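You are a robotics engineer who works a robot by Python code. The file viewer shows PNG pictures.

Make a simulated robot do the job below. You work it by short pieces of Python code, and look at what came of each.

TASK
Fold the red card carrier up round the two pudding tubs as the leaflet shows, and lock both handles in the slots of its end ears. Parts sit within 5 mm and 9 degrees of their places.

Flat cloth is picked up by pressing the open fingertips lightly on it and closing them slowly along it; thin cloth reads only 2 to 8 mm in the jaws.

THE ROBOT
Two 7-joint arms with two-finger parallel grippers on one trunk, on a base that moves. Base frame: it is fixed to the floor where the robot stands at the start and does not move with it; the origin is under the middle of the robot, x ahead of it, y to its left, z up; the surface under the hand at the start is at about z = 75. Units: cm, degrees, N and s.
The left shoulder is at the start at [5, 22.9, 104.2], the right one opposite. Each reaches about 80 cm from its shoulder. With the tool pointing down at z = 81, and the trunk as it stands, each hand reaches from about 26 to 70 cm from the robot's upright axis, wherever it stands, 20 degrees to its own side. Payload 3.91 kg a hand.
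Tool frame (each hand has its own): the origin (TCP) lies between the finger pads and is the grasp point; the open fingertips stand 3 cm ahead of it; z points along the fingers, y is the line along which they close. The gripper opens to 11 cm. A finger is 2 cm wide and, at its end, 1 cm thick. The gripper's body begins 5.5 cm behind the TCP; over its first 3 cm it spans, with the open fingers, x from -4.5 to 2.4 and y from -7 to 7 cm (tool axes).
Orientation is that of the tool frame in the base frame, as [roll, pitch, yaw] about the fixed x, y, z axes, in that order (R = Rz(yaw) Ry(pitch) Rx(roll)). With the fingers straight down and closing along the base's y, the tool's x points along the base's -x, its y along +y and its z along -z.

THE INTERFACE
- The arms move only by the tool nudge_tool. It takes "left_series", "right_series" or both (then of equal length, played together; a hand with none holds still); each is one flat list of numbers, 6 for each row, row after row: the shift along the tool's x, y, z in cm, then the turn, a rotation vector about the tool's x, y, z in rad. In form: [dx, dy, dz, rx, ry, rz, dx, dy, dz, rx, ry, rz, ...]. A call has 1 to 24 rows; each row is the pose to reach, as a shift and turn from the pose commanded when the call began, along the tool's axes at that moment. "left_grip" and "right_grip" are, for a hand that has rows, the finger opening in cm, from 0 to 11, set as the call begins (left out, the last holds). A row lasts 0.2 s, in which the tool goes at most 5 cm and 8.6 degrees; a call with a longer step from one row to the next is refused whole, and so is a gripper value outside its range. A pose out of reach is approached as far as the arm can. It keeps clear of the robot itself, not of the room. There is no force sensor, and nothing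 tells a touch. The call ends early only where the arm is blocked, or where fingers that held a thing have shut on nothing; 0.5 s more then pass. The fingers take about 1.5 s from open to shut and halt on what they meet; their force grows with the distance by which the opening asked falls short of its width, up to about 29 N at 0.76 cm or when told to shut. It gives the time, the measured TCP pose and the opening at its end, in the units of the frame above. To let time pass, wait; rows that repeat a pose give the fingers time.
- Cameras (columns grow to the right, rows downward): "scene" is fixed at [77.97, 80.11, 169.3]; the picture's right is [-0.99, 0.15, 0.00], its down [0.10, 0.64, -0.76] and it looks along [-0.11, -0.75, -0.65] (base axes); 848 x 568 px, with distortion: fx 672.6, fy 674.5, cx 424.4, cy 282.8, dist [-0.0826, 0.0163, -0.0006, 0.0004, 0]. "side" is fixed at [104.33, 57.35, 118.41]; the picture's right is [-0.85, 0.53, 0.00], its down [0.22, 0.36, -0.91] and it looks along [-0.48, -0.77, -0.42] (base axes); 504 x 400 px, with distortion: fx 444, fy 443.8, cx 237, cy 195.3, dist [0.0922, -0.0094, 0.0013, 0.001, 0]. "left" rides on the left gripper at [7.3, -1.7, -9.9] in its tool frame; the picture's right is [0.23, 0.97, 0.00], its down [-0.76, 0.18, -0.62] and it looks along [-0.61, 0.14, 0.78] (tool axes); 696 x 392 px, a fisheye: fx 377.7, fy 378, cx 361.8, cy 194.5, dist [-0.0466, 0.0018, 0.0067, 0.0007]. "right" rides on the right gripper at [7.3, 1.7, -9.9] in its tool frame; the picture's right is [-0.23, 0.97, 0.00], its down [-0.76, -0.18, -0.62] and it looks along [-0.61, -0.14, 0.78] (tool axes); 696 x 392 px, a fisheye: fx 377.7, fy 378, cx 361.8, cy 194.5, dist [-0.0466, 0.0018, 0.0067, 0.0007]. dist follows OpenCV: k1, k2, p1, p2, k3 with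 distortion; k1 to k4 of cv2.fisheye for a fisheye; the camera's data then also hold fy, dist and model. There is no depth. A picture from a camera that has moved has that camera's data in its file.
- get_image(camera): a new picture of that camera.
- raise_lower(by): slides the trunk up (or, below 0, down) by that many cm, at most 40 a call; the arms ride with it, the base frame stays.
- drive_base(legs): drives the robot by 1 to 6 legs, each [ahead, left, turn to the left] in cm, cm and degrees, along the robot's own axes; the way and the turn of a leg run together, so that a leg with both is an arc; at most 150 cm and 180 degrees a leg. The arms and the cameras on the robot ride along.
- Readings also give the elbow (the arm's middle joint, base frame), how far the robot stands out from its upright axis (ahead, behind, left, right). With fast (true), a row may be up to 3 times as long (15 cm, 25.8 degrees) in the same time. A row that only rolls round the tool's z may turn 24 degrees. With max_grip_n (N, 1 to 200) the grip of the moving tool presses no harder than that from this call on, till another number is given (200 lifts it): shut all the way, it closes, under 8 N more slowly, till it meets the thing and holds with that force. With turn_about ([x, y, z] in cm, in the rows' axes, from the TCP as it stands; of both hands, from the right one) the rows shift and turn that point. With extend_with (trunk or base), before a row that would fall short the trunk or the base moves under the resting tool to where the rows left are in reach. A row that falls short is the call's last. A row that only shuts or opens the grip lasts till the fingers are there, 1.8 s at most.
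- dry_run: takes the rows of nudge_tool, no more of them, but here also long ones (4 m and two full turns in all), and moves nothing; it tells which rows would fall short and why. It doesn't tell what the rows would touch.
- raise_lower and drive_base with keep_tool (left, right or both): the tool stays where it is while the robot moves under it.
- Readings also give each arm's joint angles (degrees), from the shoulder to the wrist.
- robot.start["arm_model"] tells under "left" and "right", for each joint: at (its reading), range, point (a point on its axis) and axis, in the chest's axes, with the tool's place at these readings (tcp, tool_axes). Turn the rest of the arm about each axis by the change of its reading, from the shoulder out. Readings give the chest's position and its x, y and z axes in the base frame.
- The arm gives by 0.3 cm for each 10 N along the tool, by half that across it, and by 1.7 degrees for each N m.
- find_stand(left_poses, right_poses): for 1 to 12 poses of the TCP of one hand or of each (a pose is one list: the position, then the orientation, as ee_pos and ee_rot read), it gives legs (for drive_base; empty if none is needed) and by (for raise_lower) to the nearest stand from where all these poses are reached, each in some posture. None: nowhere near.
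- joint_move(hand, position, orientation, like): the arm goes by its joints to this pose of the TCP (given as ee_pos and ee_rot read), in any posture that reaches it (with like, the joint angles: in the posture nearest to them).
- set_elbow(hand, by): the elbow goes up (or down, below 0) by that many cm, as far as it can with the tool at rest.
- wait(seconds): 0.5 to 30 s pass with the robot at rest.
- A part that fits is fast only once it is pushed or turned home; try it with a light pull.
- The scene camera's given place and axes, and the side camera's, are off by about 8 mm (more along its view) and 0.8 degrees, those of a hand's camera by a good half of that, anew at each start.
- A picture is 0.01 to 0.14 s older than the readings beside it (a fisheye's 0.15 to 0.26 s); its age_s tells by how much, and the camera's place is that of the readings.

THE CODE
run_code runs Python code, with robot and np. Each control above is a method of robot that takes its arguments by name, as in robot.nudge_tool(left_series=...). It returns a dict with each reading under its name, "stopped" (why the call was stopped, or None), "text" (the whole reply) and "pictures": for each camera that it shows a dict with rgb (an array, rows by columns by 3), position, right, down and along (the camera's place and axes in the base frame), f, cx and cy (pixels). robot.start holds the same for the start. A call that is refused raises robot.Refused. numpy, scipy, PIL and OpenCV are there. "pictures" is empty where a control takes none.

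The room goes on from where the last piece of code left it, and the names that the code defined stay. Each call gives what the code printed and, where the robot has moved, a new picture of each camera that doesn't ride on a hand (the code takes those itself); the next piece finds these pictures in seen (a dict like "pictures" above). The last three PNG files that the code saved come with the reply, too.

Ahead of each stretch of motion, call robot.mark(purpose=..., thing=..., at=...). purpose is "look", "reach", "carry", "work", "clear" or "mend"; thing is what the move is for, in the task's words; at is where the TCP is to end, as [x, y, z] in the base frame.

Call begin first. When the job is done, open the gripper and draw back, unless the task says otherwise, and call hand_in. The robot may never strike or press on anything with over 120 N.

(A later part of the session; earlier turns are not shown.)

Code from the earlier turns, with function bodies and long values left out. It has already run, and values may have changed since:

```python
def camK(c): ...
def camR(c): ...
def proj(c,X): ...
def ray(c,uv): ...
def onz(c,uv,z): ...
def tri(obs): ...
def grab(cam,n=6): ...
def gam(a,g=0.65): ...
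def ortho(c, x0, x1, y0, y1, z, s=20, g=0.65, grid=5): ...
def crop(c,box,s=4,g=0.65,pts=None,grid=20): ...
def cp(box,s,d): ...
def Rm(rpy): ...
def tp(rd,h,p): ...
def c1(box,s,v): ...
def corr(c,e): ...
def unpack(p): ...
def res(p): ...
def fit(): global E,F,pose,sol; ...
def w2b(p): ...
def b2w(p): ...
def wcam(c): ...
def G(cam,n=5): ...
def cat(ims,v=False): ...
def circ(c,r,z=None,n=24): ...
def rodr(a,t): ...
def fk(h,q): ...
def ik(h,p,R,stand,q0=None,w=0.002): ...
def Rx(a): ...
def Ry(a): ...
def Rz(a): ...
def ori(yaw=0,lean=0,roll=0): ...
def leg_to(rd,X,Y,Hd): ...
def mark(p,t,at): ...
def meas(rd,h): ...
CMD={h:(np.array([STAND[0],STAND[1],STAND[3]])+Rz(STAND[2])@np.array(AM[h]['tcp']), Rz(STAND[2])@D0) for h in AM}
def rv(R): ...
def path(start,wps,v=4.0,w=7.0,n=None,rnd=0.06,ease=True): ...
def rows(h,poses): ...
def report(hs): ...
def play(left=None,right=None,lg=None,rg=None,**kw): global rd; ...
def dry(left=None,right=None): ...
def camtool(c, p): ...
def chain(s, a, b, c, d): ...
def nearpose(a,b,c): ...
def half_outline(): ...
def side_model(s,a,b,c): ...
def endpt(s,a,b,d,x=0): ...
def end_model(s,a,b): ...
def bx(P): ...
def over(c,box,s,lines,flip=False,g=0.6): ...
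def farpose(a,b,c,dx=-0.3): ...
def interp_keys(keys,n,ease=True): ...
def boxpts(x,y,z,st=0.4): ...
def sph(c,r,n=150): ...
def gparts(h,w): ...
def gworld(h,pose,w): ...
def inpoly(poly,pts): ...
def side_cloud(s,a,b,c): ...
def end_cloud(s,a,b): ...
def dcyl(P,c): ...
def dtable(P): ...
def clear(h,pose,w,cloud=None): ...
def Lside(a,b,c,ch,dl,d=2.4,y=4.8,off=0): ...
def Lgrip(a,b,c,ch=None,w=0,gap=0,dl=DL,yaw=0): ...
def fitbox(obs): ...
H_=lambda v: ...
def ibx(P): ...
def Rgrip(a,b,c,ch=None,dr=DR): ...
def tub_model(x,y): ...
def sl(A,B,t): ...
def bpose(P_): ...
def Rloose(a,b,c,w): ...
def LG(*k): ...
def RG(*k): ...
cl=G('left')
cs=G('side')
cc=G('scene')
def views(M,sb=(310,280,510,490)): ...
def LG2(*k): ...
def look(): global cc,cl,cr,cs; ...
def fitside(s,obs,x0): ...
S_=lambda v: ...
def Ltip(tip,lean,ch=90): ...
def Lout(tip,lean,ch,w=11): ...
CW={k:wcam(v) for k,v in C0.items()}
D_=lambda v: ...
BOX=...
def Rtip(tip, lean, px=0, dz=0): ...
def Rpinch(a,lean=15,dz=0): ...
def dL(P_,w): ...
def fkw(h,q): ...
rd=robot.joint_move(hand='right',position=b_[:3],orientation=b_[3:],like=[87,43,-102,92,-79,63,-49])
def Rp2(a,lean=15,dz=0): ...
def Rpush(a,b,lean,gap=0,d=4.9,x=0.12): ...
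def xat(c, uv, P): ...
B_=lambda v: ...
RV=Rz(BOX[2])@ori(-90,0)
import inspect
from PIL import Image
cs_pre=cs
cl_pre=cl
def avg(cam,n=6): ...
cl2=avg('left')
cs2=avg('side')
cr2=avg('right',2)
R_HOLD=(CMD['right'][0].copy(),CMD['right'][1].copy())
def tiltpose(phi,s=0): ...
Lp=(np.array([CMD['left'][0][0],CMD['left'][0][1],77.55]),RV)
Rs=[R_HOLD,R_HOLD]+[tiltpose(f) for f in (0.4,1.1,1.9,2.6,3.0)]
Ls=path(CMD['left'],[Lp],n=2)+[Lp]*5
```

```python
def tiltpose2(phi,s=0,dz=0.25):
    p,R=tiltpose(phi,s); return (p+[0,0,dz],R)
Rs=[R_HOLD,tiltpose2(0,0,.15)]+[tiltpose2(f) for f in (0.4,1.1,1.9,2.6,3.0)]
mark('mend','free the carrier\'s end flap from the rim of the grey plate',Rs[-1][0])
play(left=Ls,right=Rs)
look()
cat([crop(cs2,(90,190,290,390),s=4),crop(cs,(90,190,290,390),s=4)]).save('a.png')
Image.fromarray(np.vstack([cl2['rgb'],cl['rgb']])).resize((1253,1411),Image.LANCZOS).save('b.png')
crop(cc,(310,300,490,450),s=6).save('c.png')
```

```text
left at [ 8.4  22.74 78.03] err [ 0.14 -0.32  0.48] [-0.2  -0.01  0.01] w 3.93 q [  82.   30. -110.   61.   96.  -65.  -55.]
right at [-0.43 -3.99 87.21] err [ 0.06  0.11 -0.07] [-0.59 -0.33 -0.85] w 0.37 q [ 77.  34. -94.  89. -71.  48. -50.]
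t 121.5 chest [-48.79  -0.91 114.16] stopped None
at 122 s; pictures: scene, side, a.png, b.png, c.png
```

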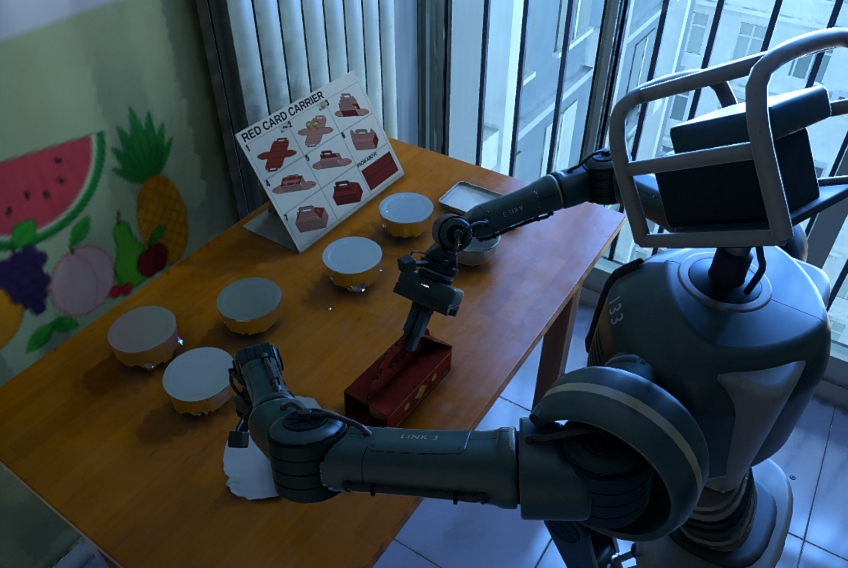

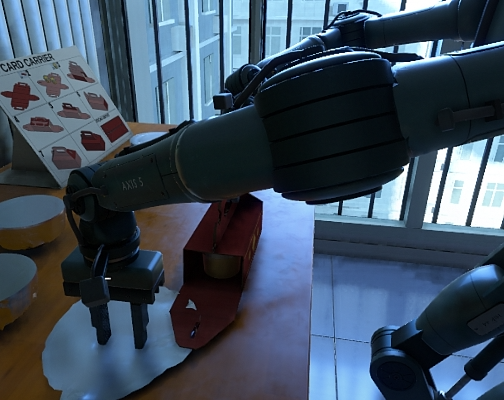

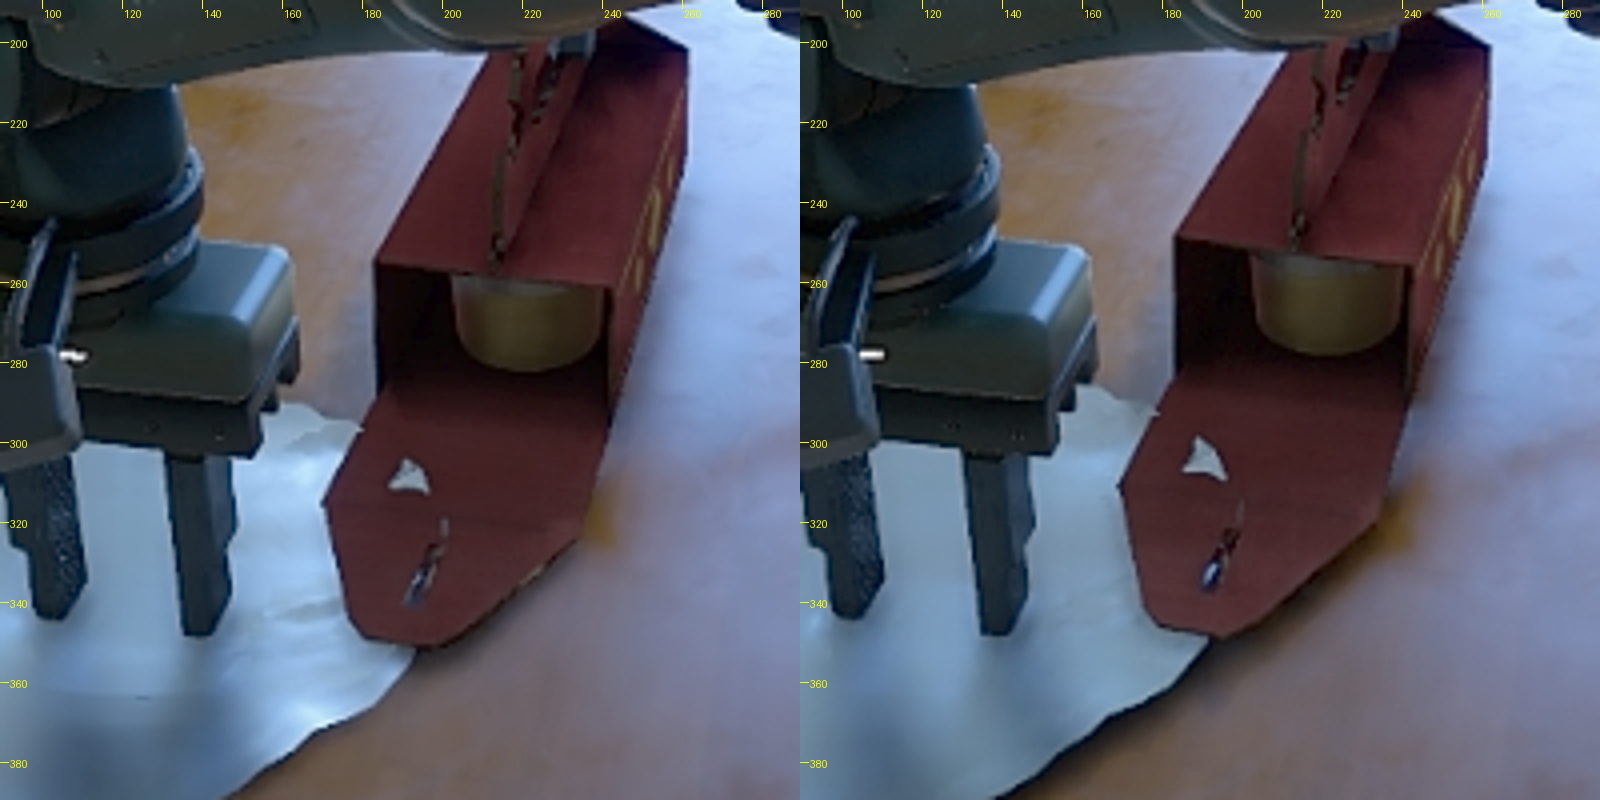

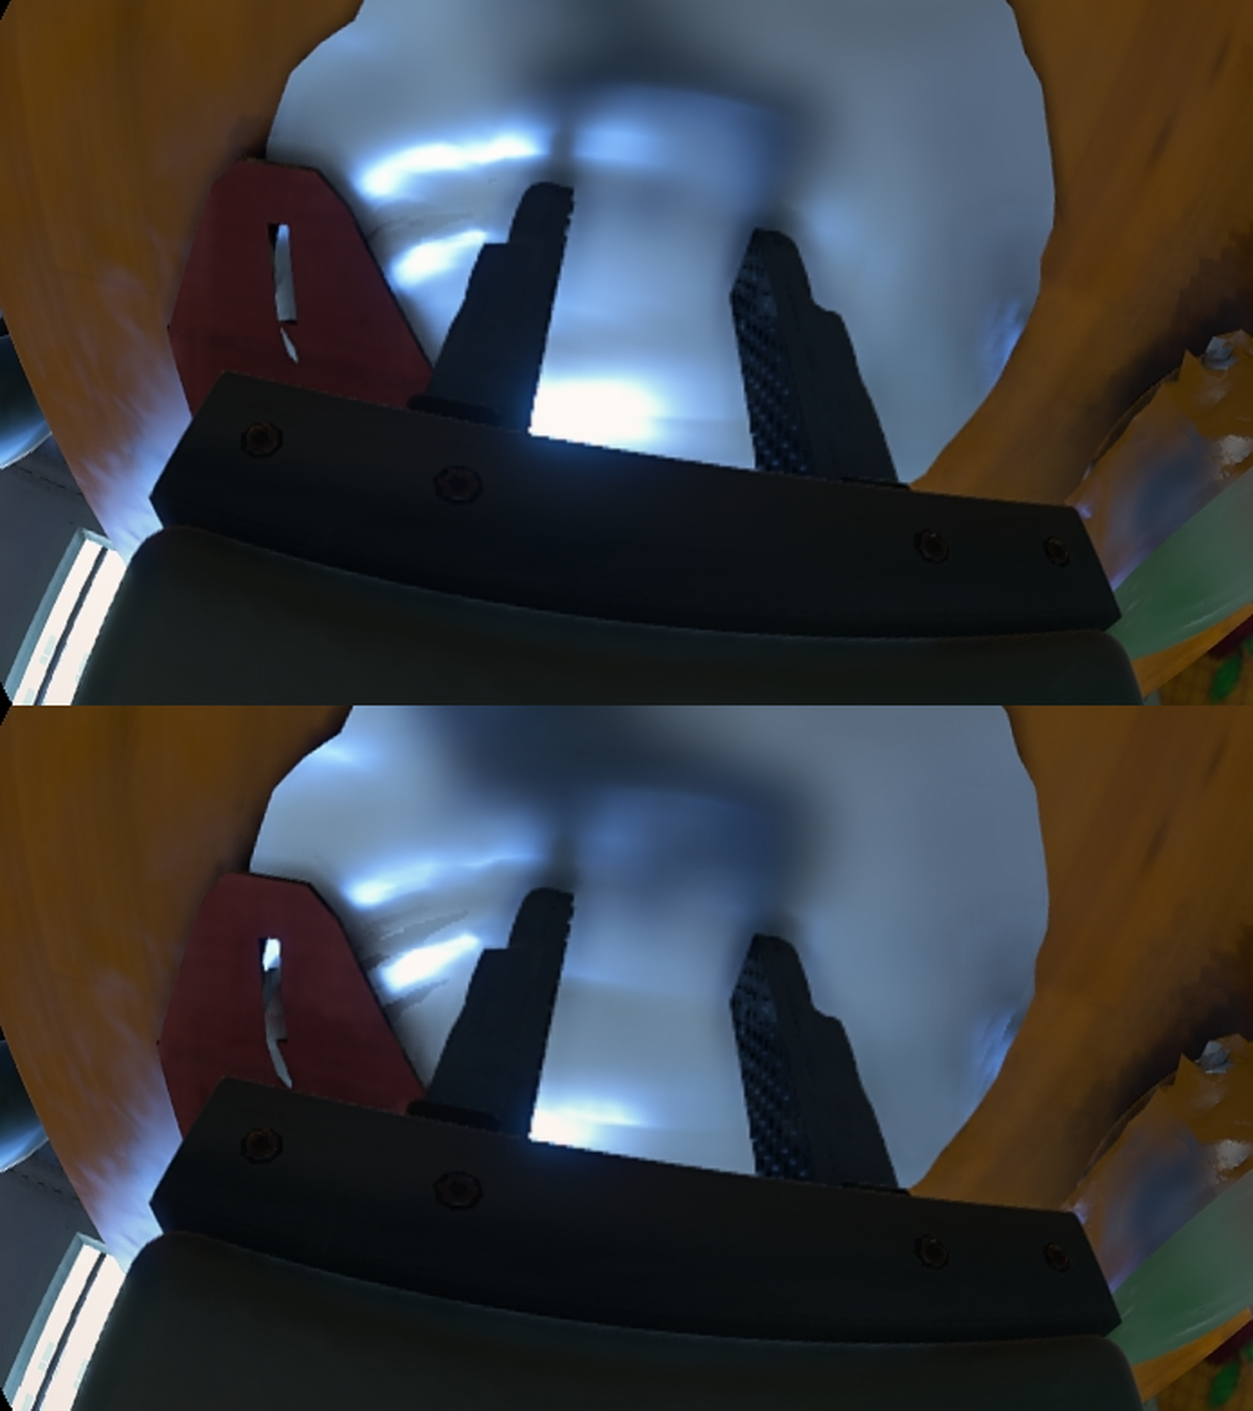

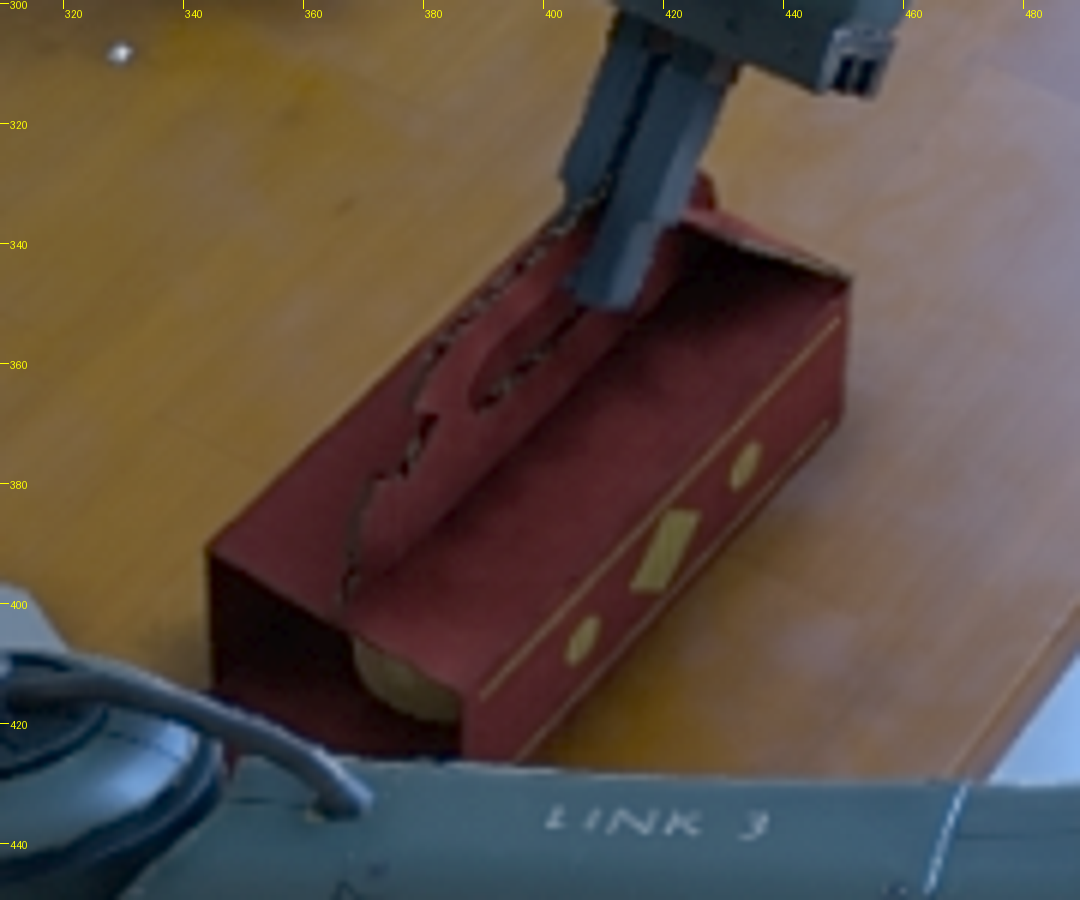

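```python
cs3,cl3=cs,cl
tgt=tiltpose2(3,-2.0)
mark('mend','draw the carrier\'s end flap out of the snagged grey mat',tgt[0])
play(right=path(CMD['right'],[tgt],n=8))
report(['left'])
look()
cat([crop(cs3,(30,190,290,400),s=3),crop(cs,(30,190,290,400),s=3)]).save('a.png')
Image.fromarray(np.vstack([cl3['rgb'],cl['rgb']])).resize((1253,1411),Image.LANCZOS).save('b.png')
a=ortho(cs3,-10,22,4,34,75.3,s=22,grid=2); b=ortho(cs,-10,22,4,34,75.3,s=22,grid=2)
cat([a,b]).save('c.png')
```

```text
right at [-0.15 -5.75 87.35] err [0.24 0.35 0.07] [ 0.73 -0.64 -1.38] w 0.39 q [ 76.  37. -92.  90. -69.  48. -53.]
t 123.4 chest [-48.79  -0.89 114.16] stopped None
left at [ 8.26 22.73 78.05] err [ 0.   -0.33  0.5 ] [-0.4  -0.02  0.21] w 3.93 q [  82.   30. -110.   61.   96.  -65.  -55.]
t 123.4 chest [-48.79  -0.89 114.16] stopped None
at 123 s; pictures: scene, side, a.png, b.png, c.png
```

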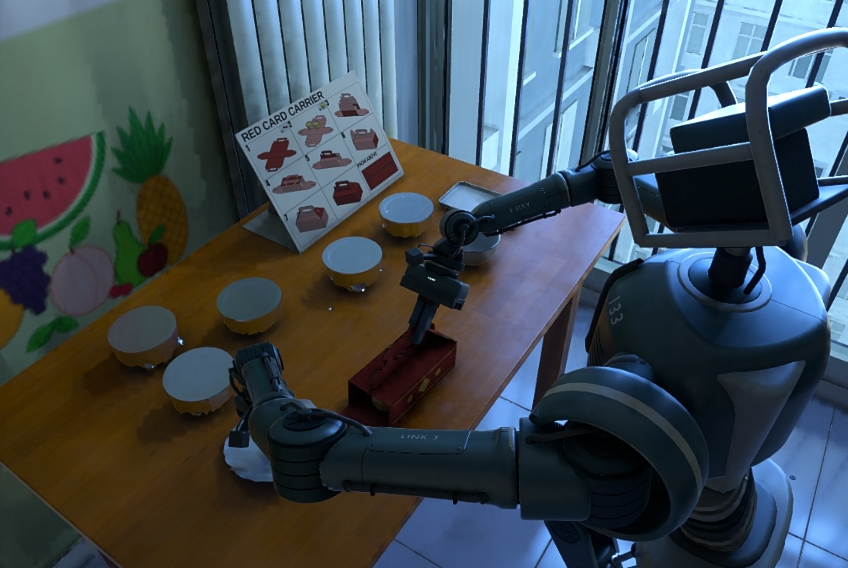

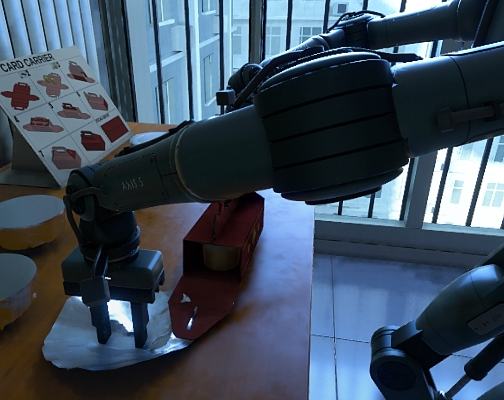

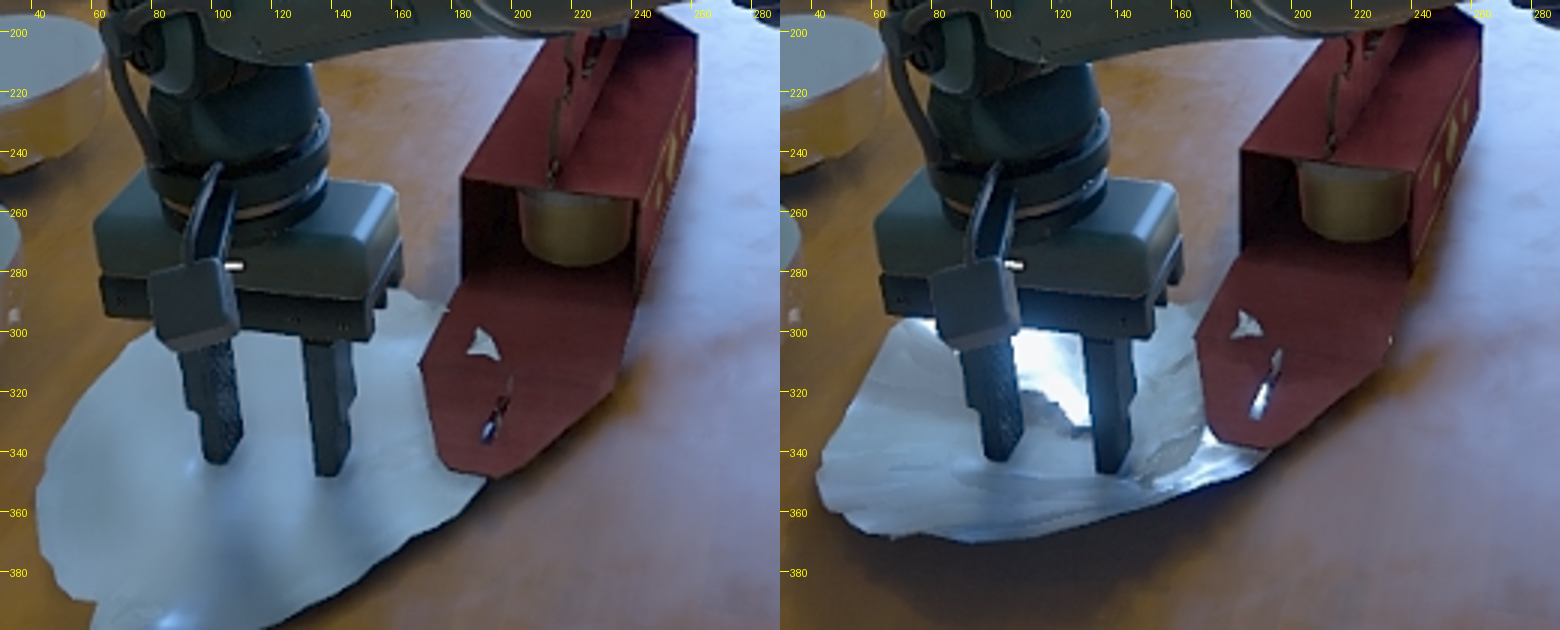

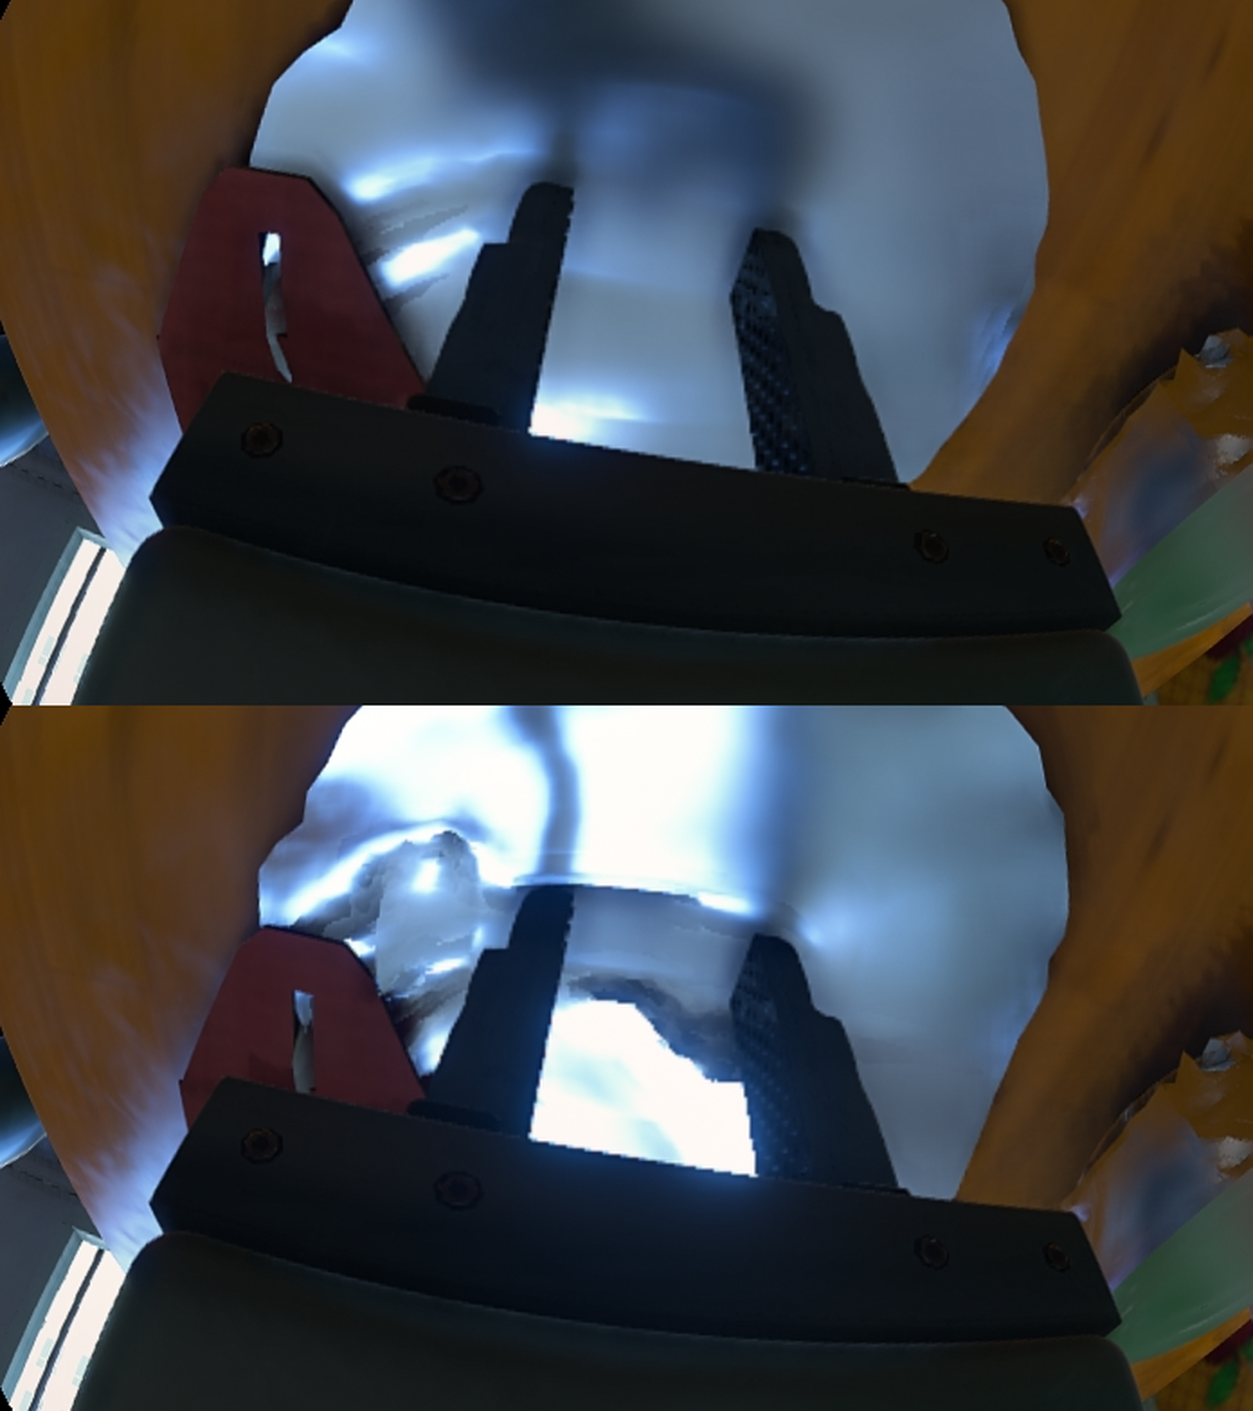

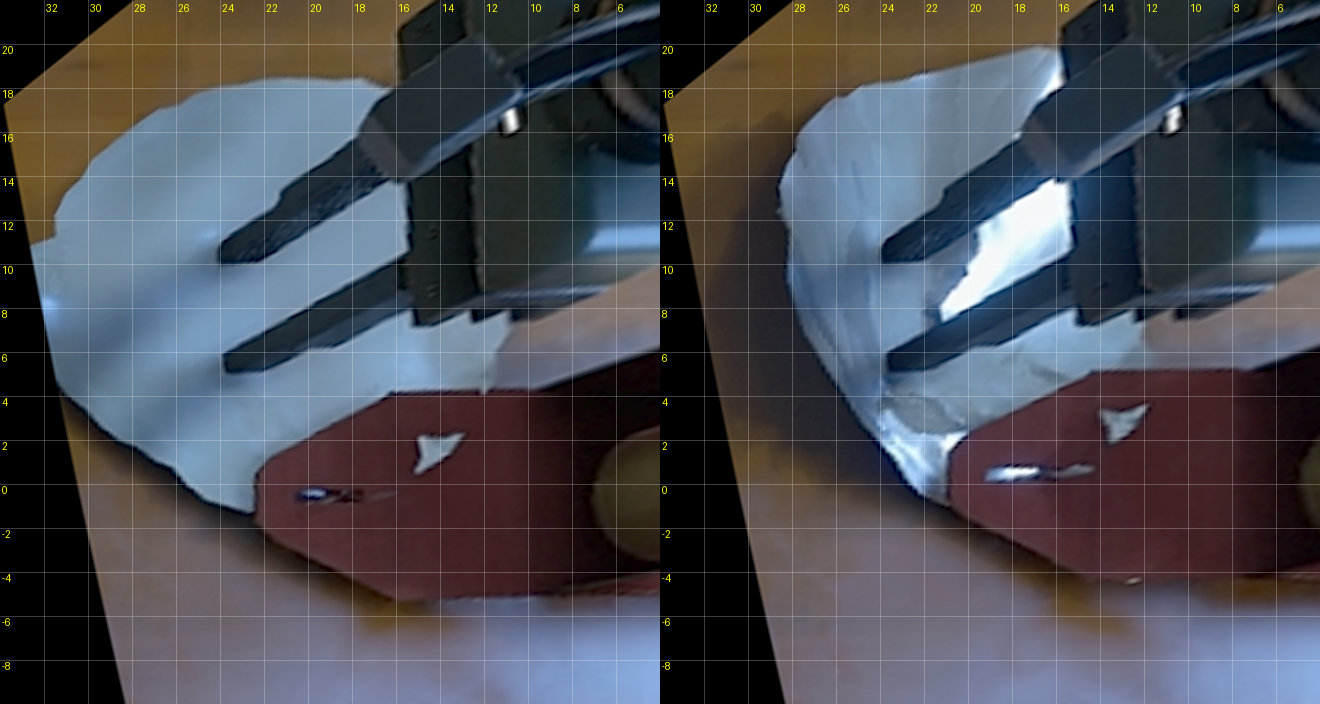

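```python
cs4=avg('side'); cc4=avg('scene'); cr4=avg('right',3)
crop(cc4,(320,290,480,440),s=7).save('a.png')
crop(cs4,(140,180,280,350),s=7).save('b.png')
crop(cr4,(0,0,696,392),s=2,grid=50).save('c.png')
r_=robot.get_image(camera='side'); print(r_['text'][:600])
```

```text
taken
at 123 s; pictures: a.png, b.png, c.png
```

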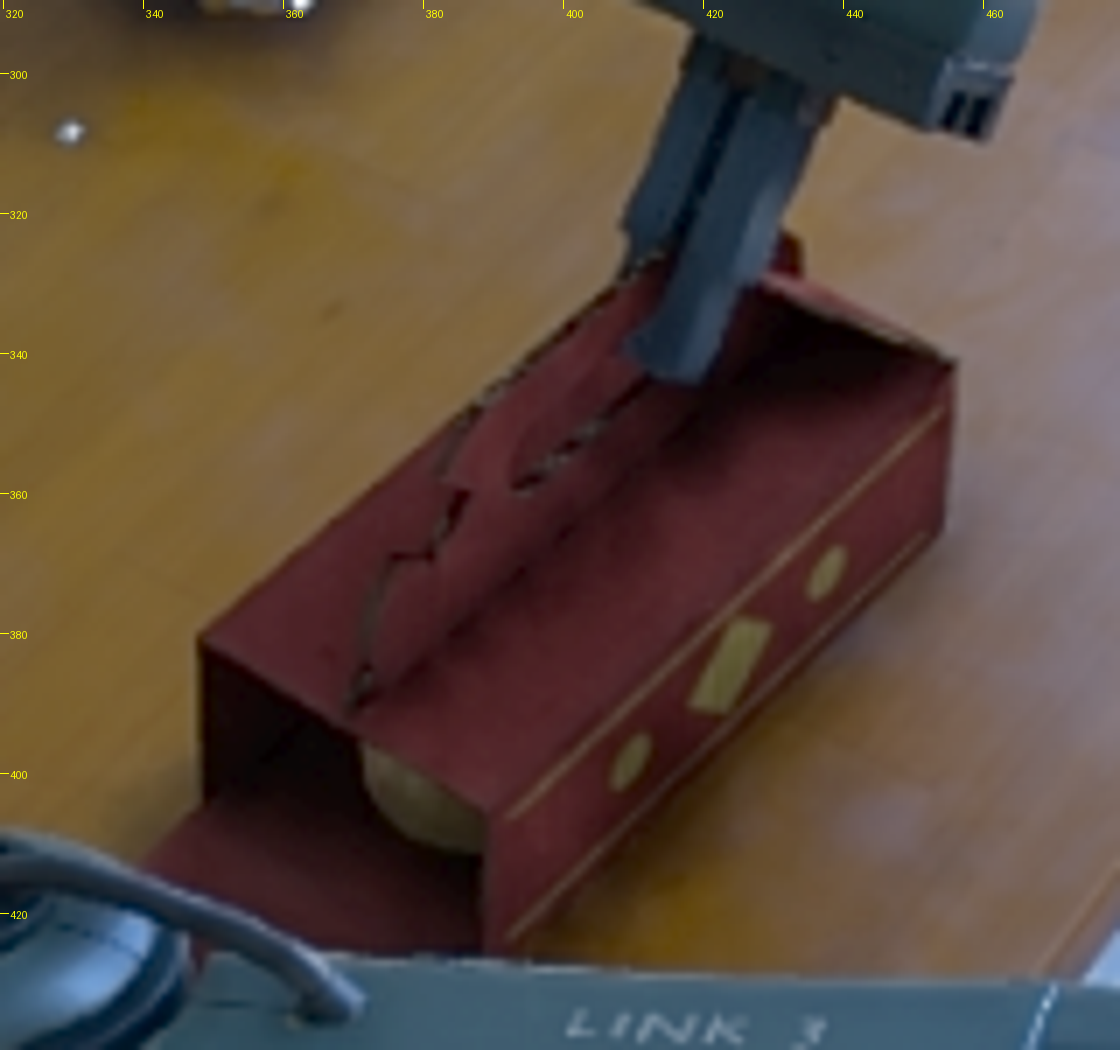

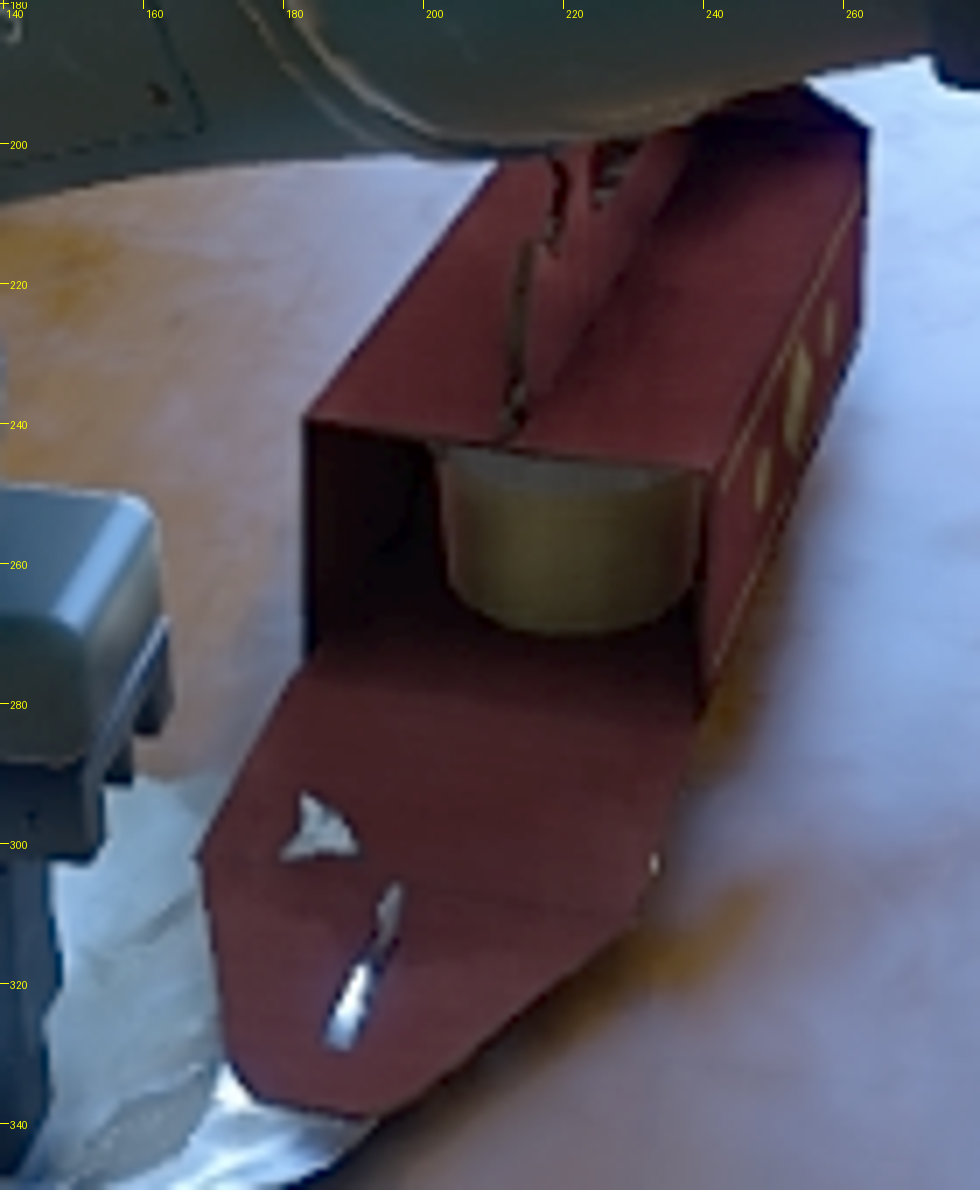

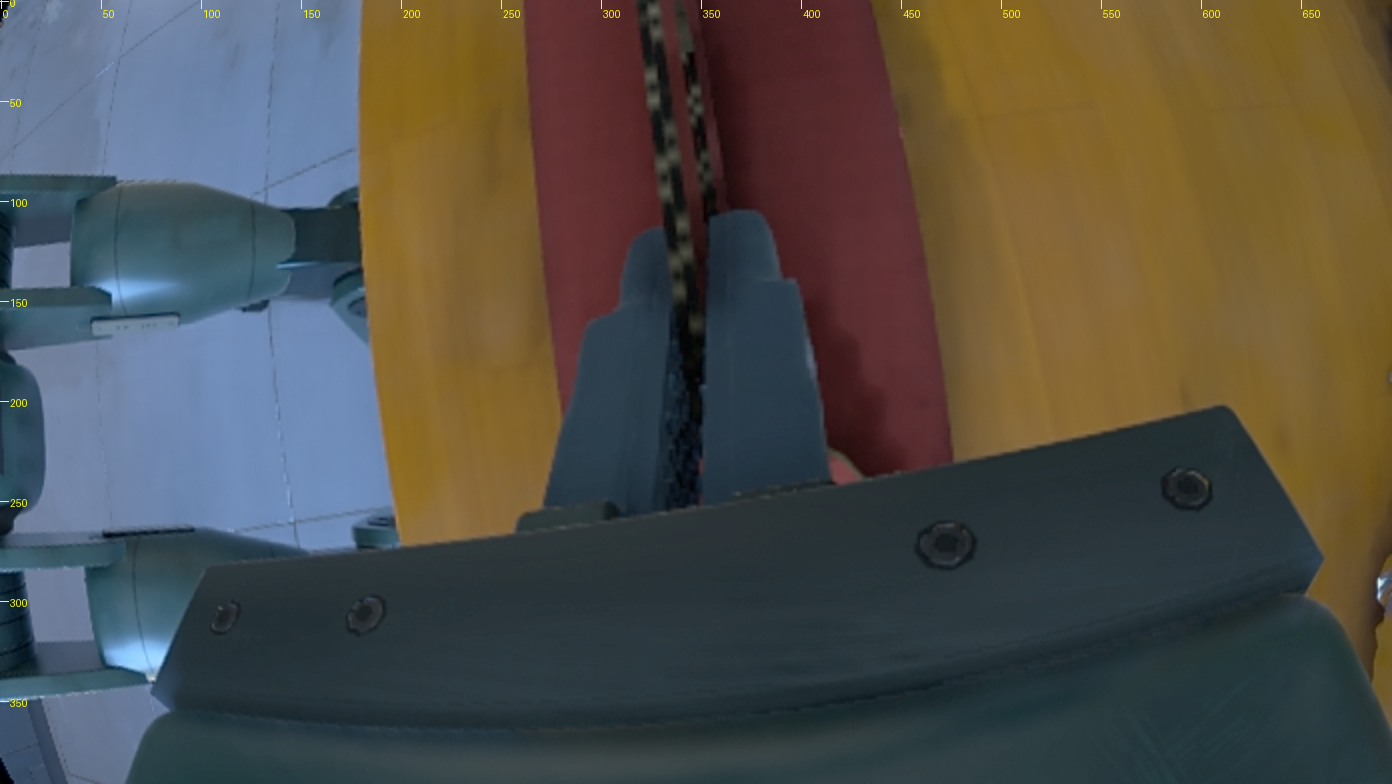

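```python
Lp=CMD['left']
Rs=path(CMD['right'],[tiltpose2(3,0)],n=5)
Rs+=path(Rs[-1],[tiltpose2(5.5,0.1)],n=6)
Ls=[Lp]*3+path(Lp,[(Lp[0]+[0,0,0.5],RV)],n=2)
Ls+=path(Ls[-1],[(np.array([7.6,23.8,81.5]),RV)],n=6)
mark('mend','slacken the snagged mat and raise the end flap off the table',Rs[-1][0])
play(left=Ls,right=Rs)
look()
crop(cs,(30,170,290,400),s=5).save('a.png')
crop(cl,(0,0,696,392),s=2,grid=50).save('b.png')
crop(cc,(200,290,480,510),s=5).save('c.png')
```

```text
left at [ 7.51 23.72 81.39] err [-0.09 -0.08 -0.11] [-0.2  -0.01  0.01] w 3.98 q [  85.   35. -109.   68.   95.  -68.  -53.]
right at [-0.48 -4.57 87.45] err [-0.01 -0.04 -0.07] [-0.5  -0.03  0.21] w 0.36 q [ 75.  35. -91.  89. -68.  49. -54.]
t 125.9 chest [-48.69  -0.89 114.16] stopped None
at 126 s; pictures: scene, side, a.png, b.png, c.png
```

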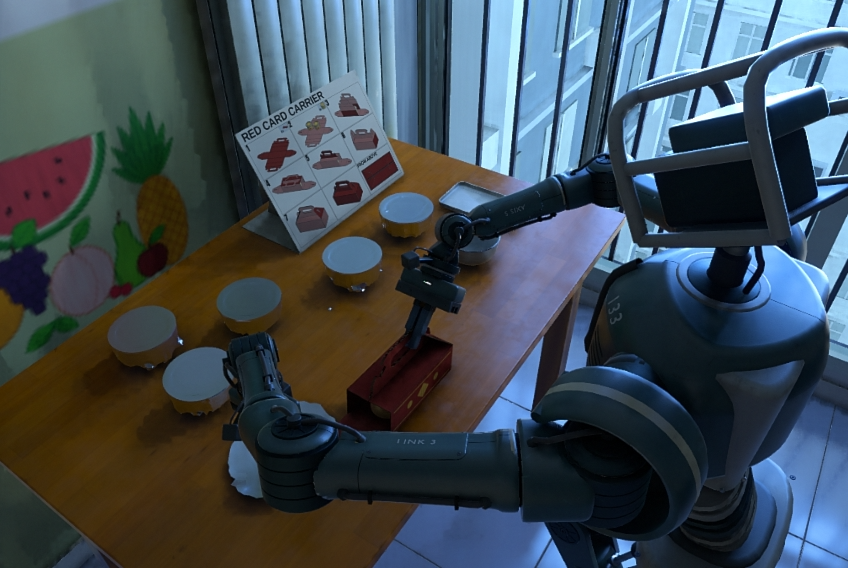

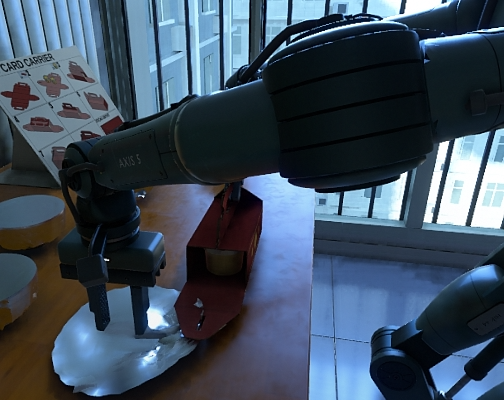

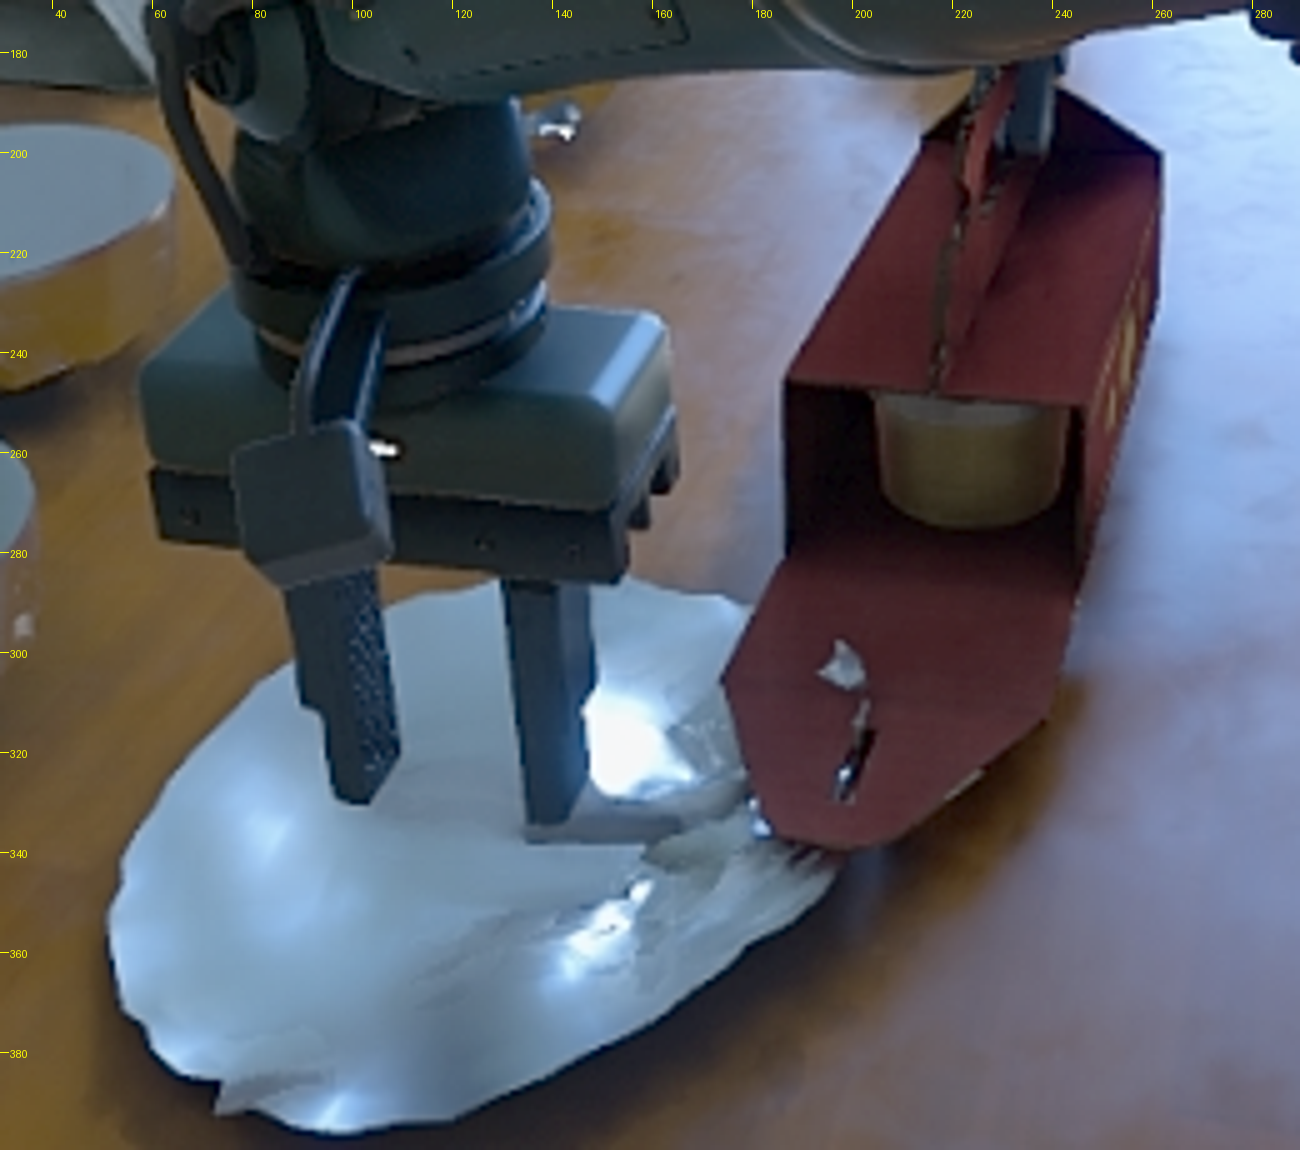

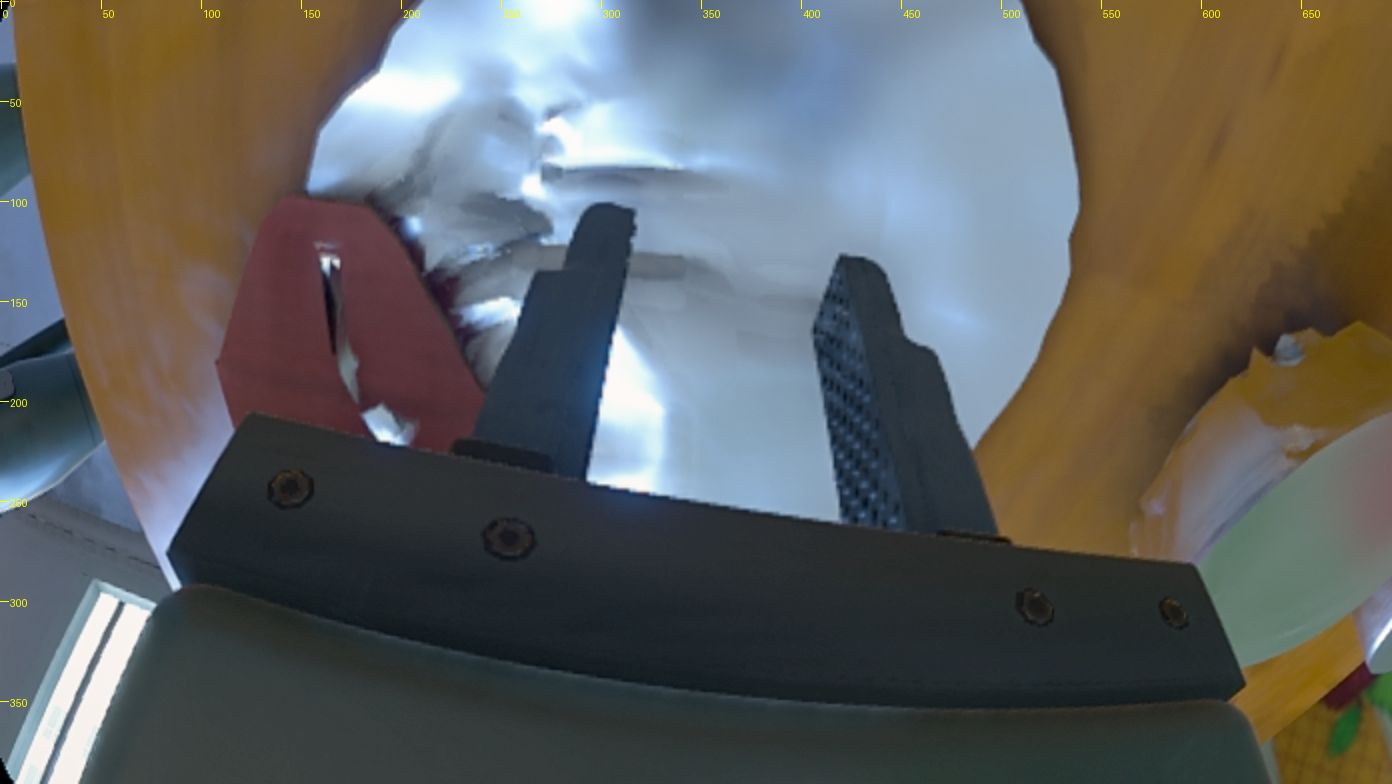

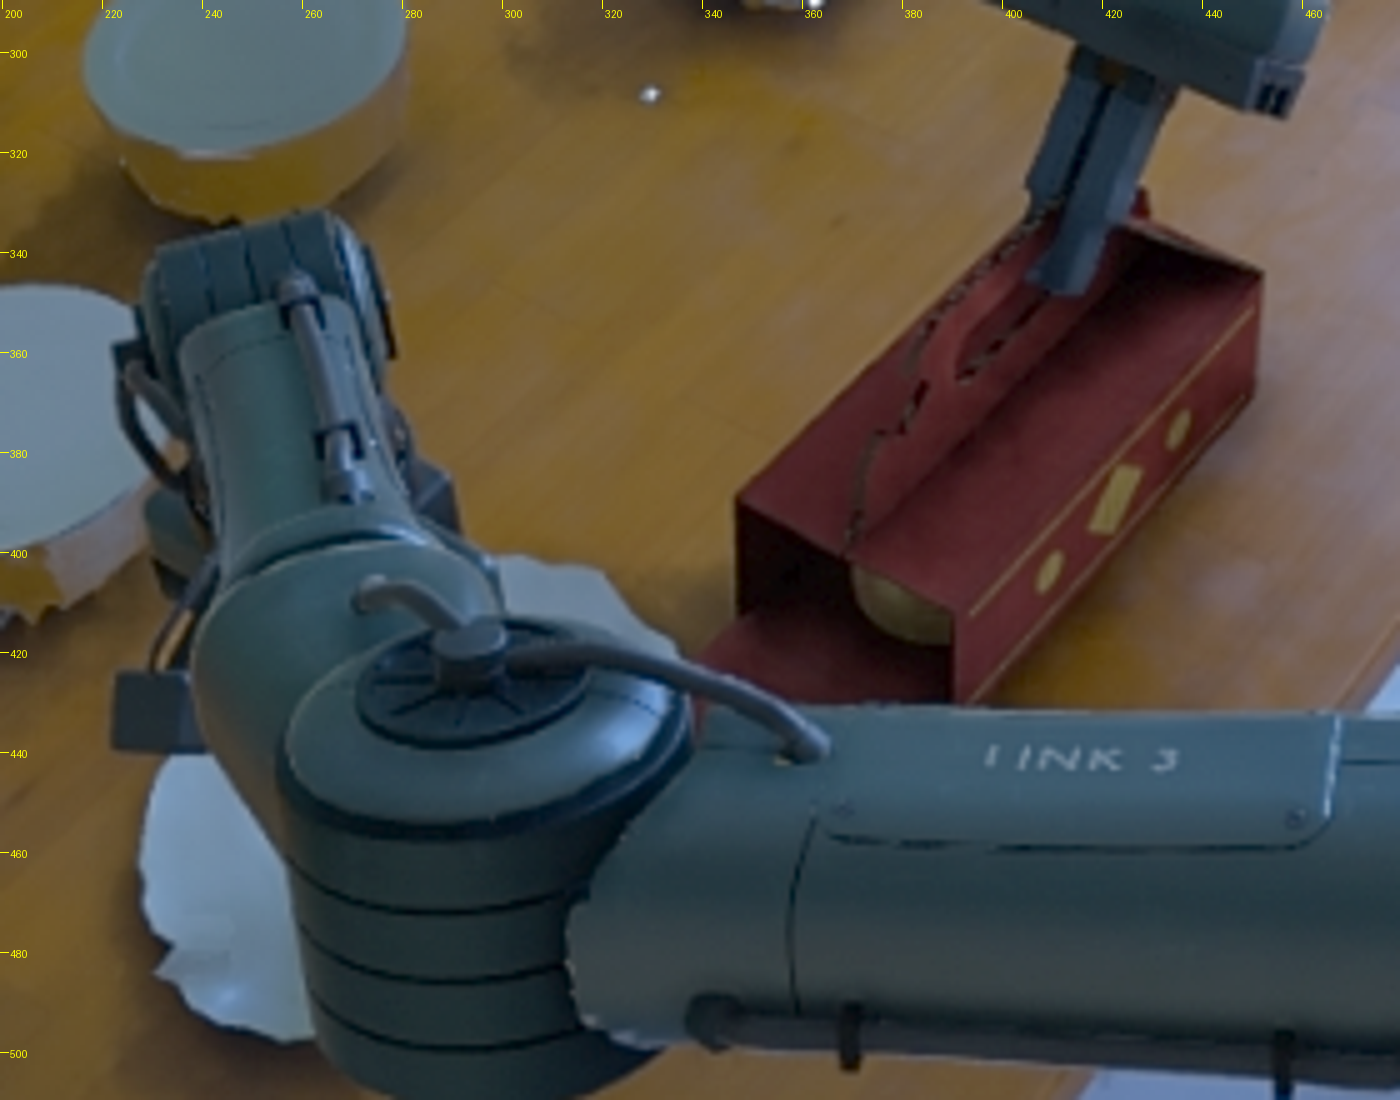

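```python
cs5=avg('side'); cl5=avg('left',3); cc5=avg('scene')
crop(cs5,(160,235,260,350),s=10,grid=10).save('a.png')
crop(cl5,(90,80,270,240),s=6,grid=10).save('b.png')
crop(cc5,(330,320,460,440),s=9,grid=10).save('c.png')
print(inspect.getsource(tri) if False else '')
print([np.round(ibx(np.array(p)),2) for p in end_model(1,0,0)[0]][:20])
print(len(end_model(1,0,0)), [len(l) for l in end_model(1,0,0)])
```

```text
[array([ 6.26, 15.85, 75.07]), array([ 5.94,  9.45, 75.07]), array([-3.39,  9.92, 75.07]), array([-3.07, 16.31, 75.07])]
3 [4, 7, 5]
at 126 s; pictures: a.png, b.png, c.png
```

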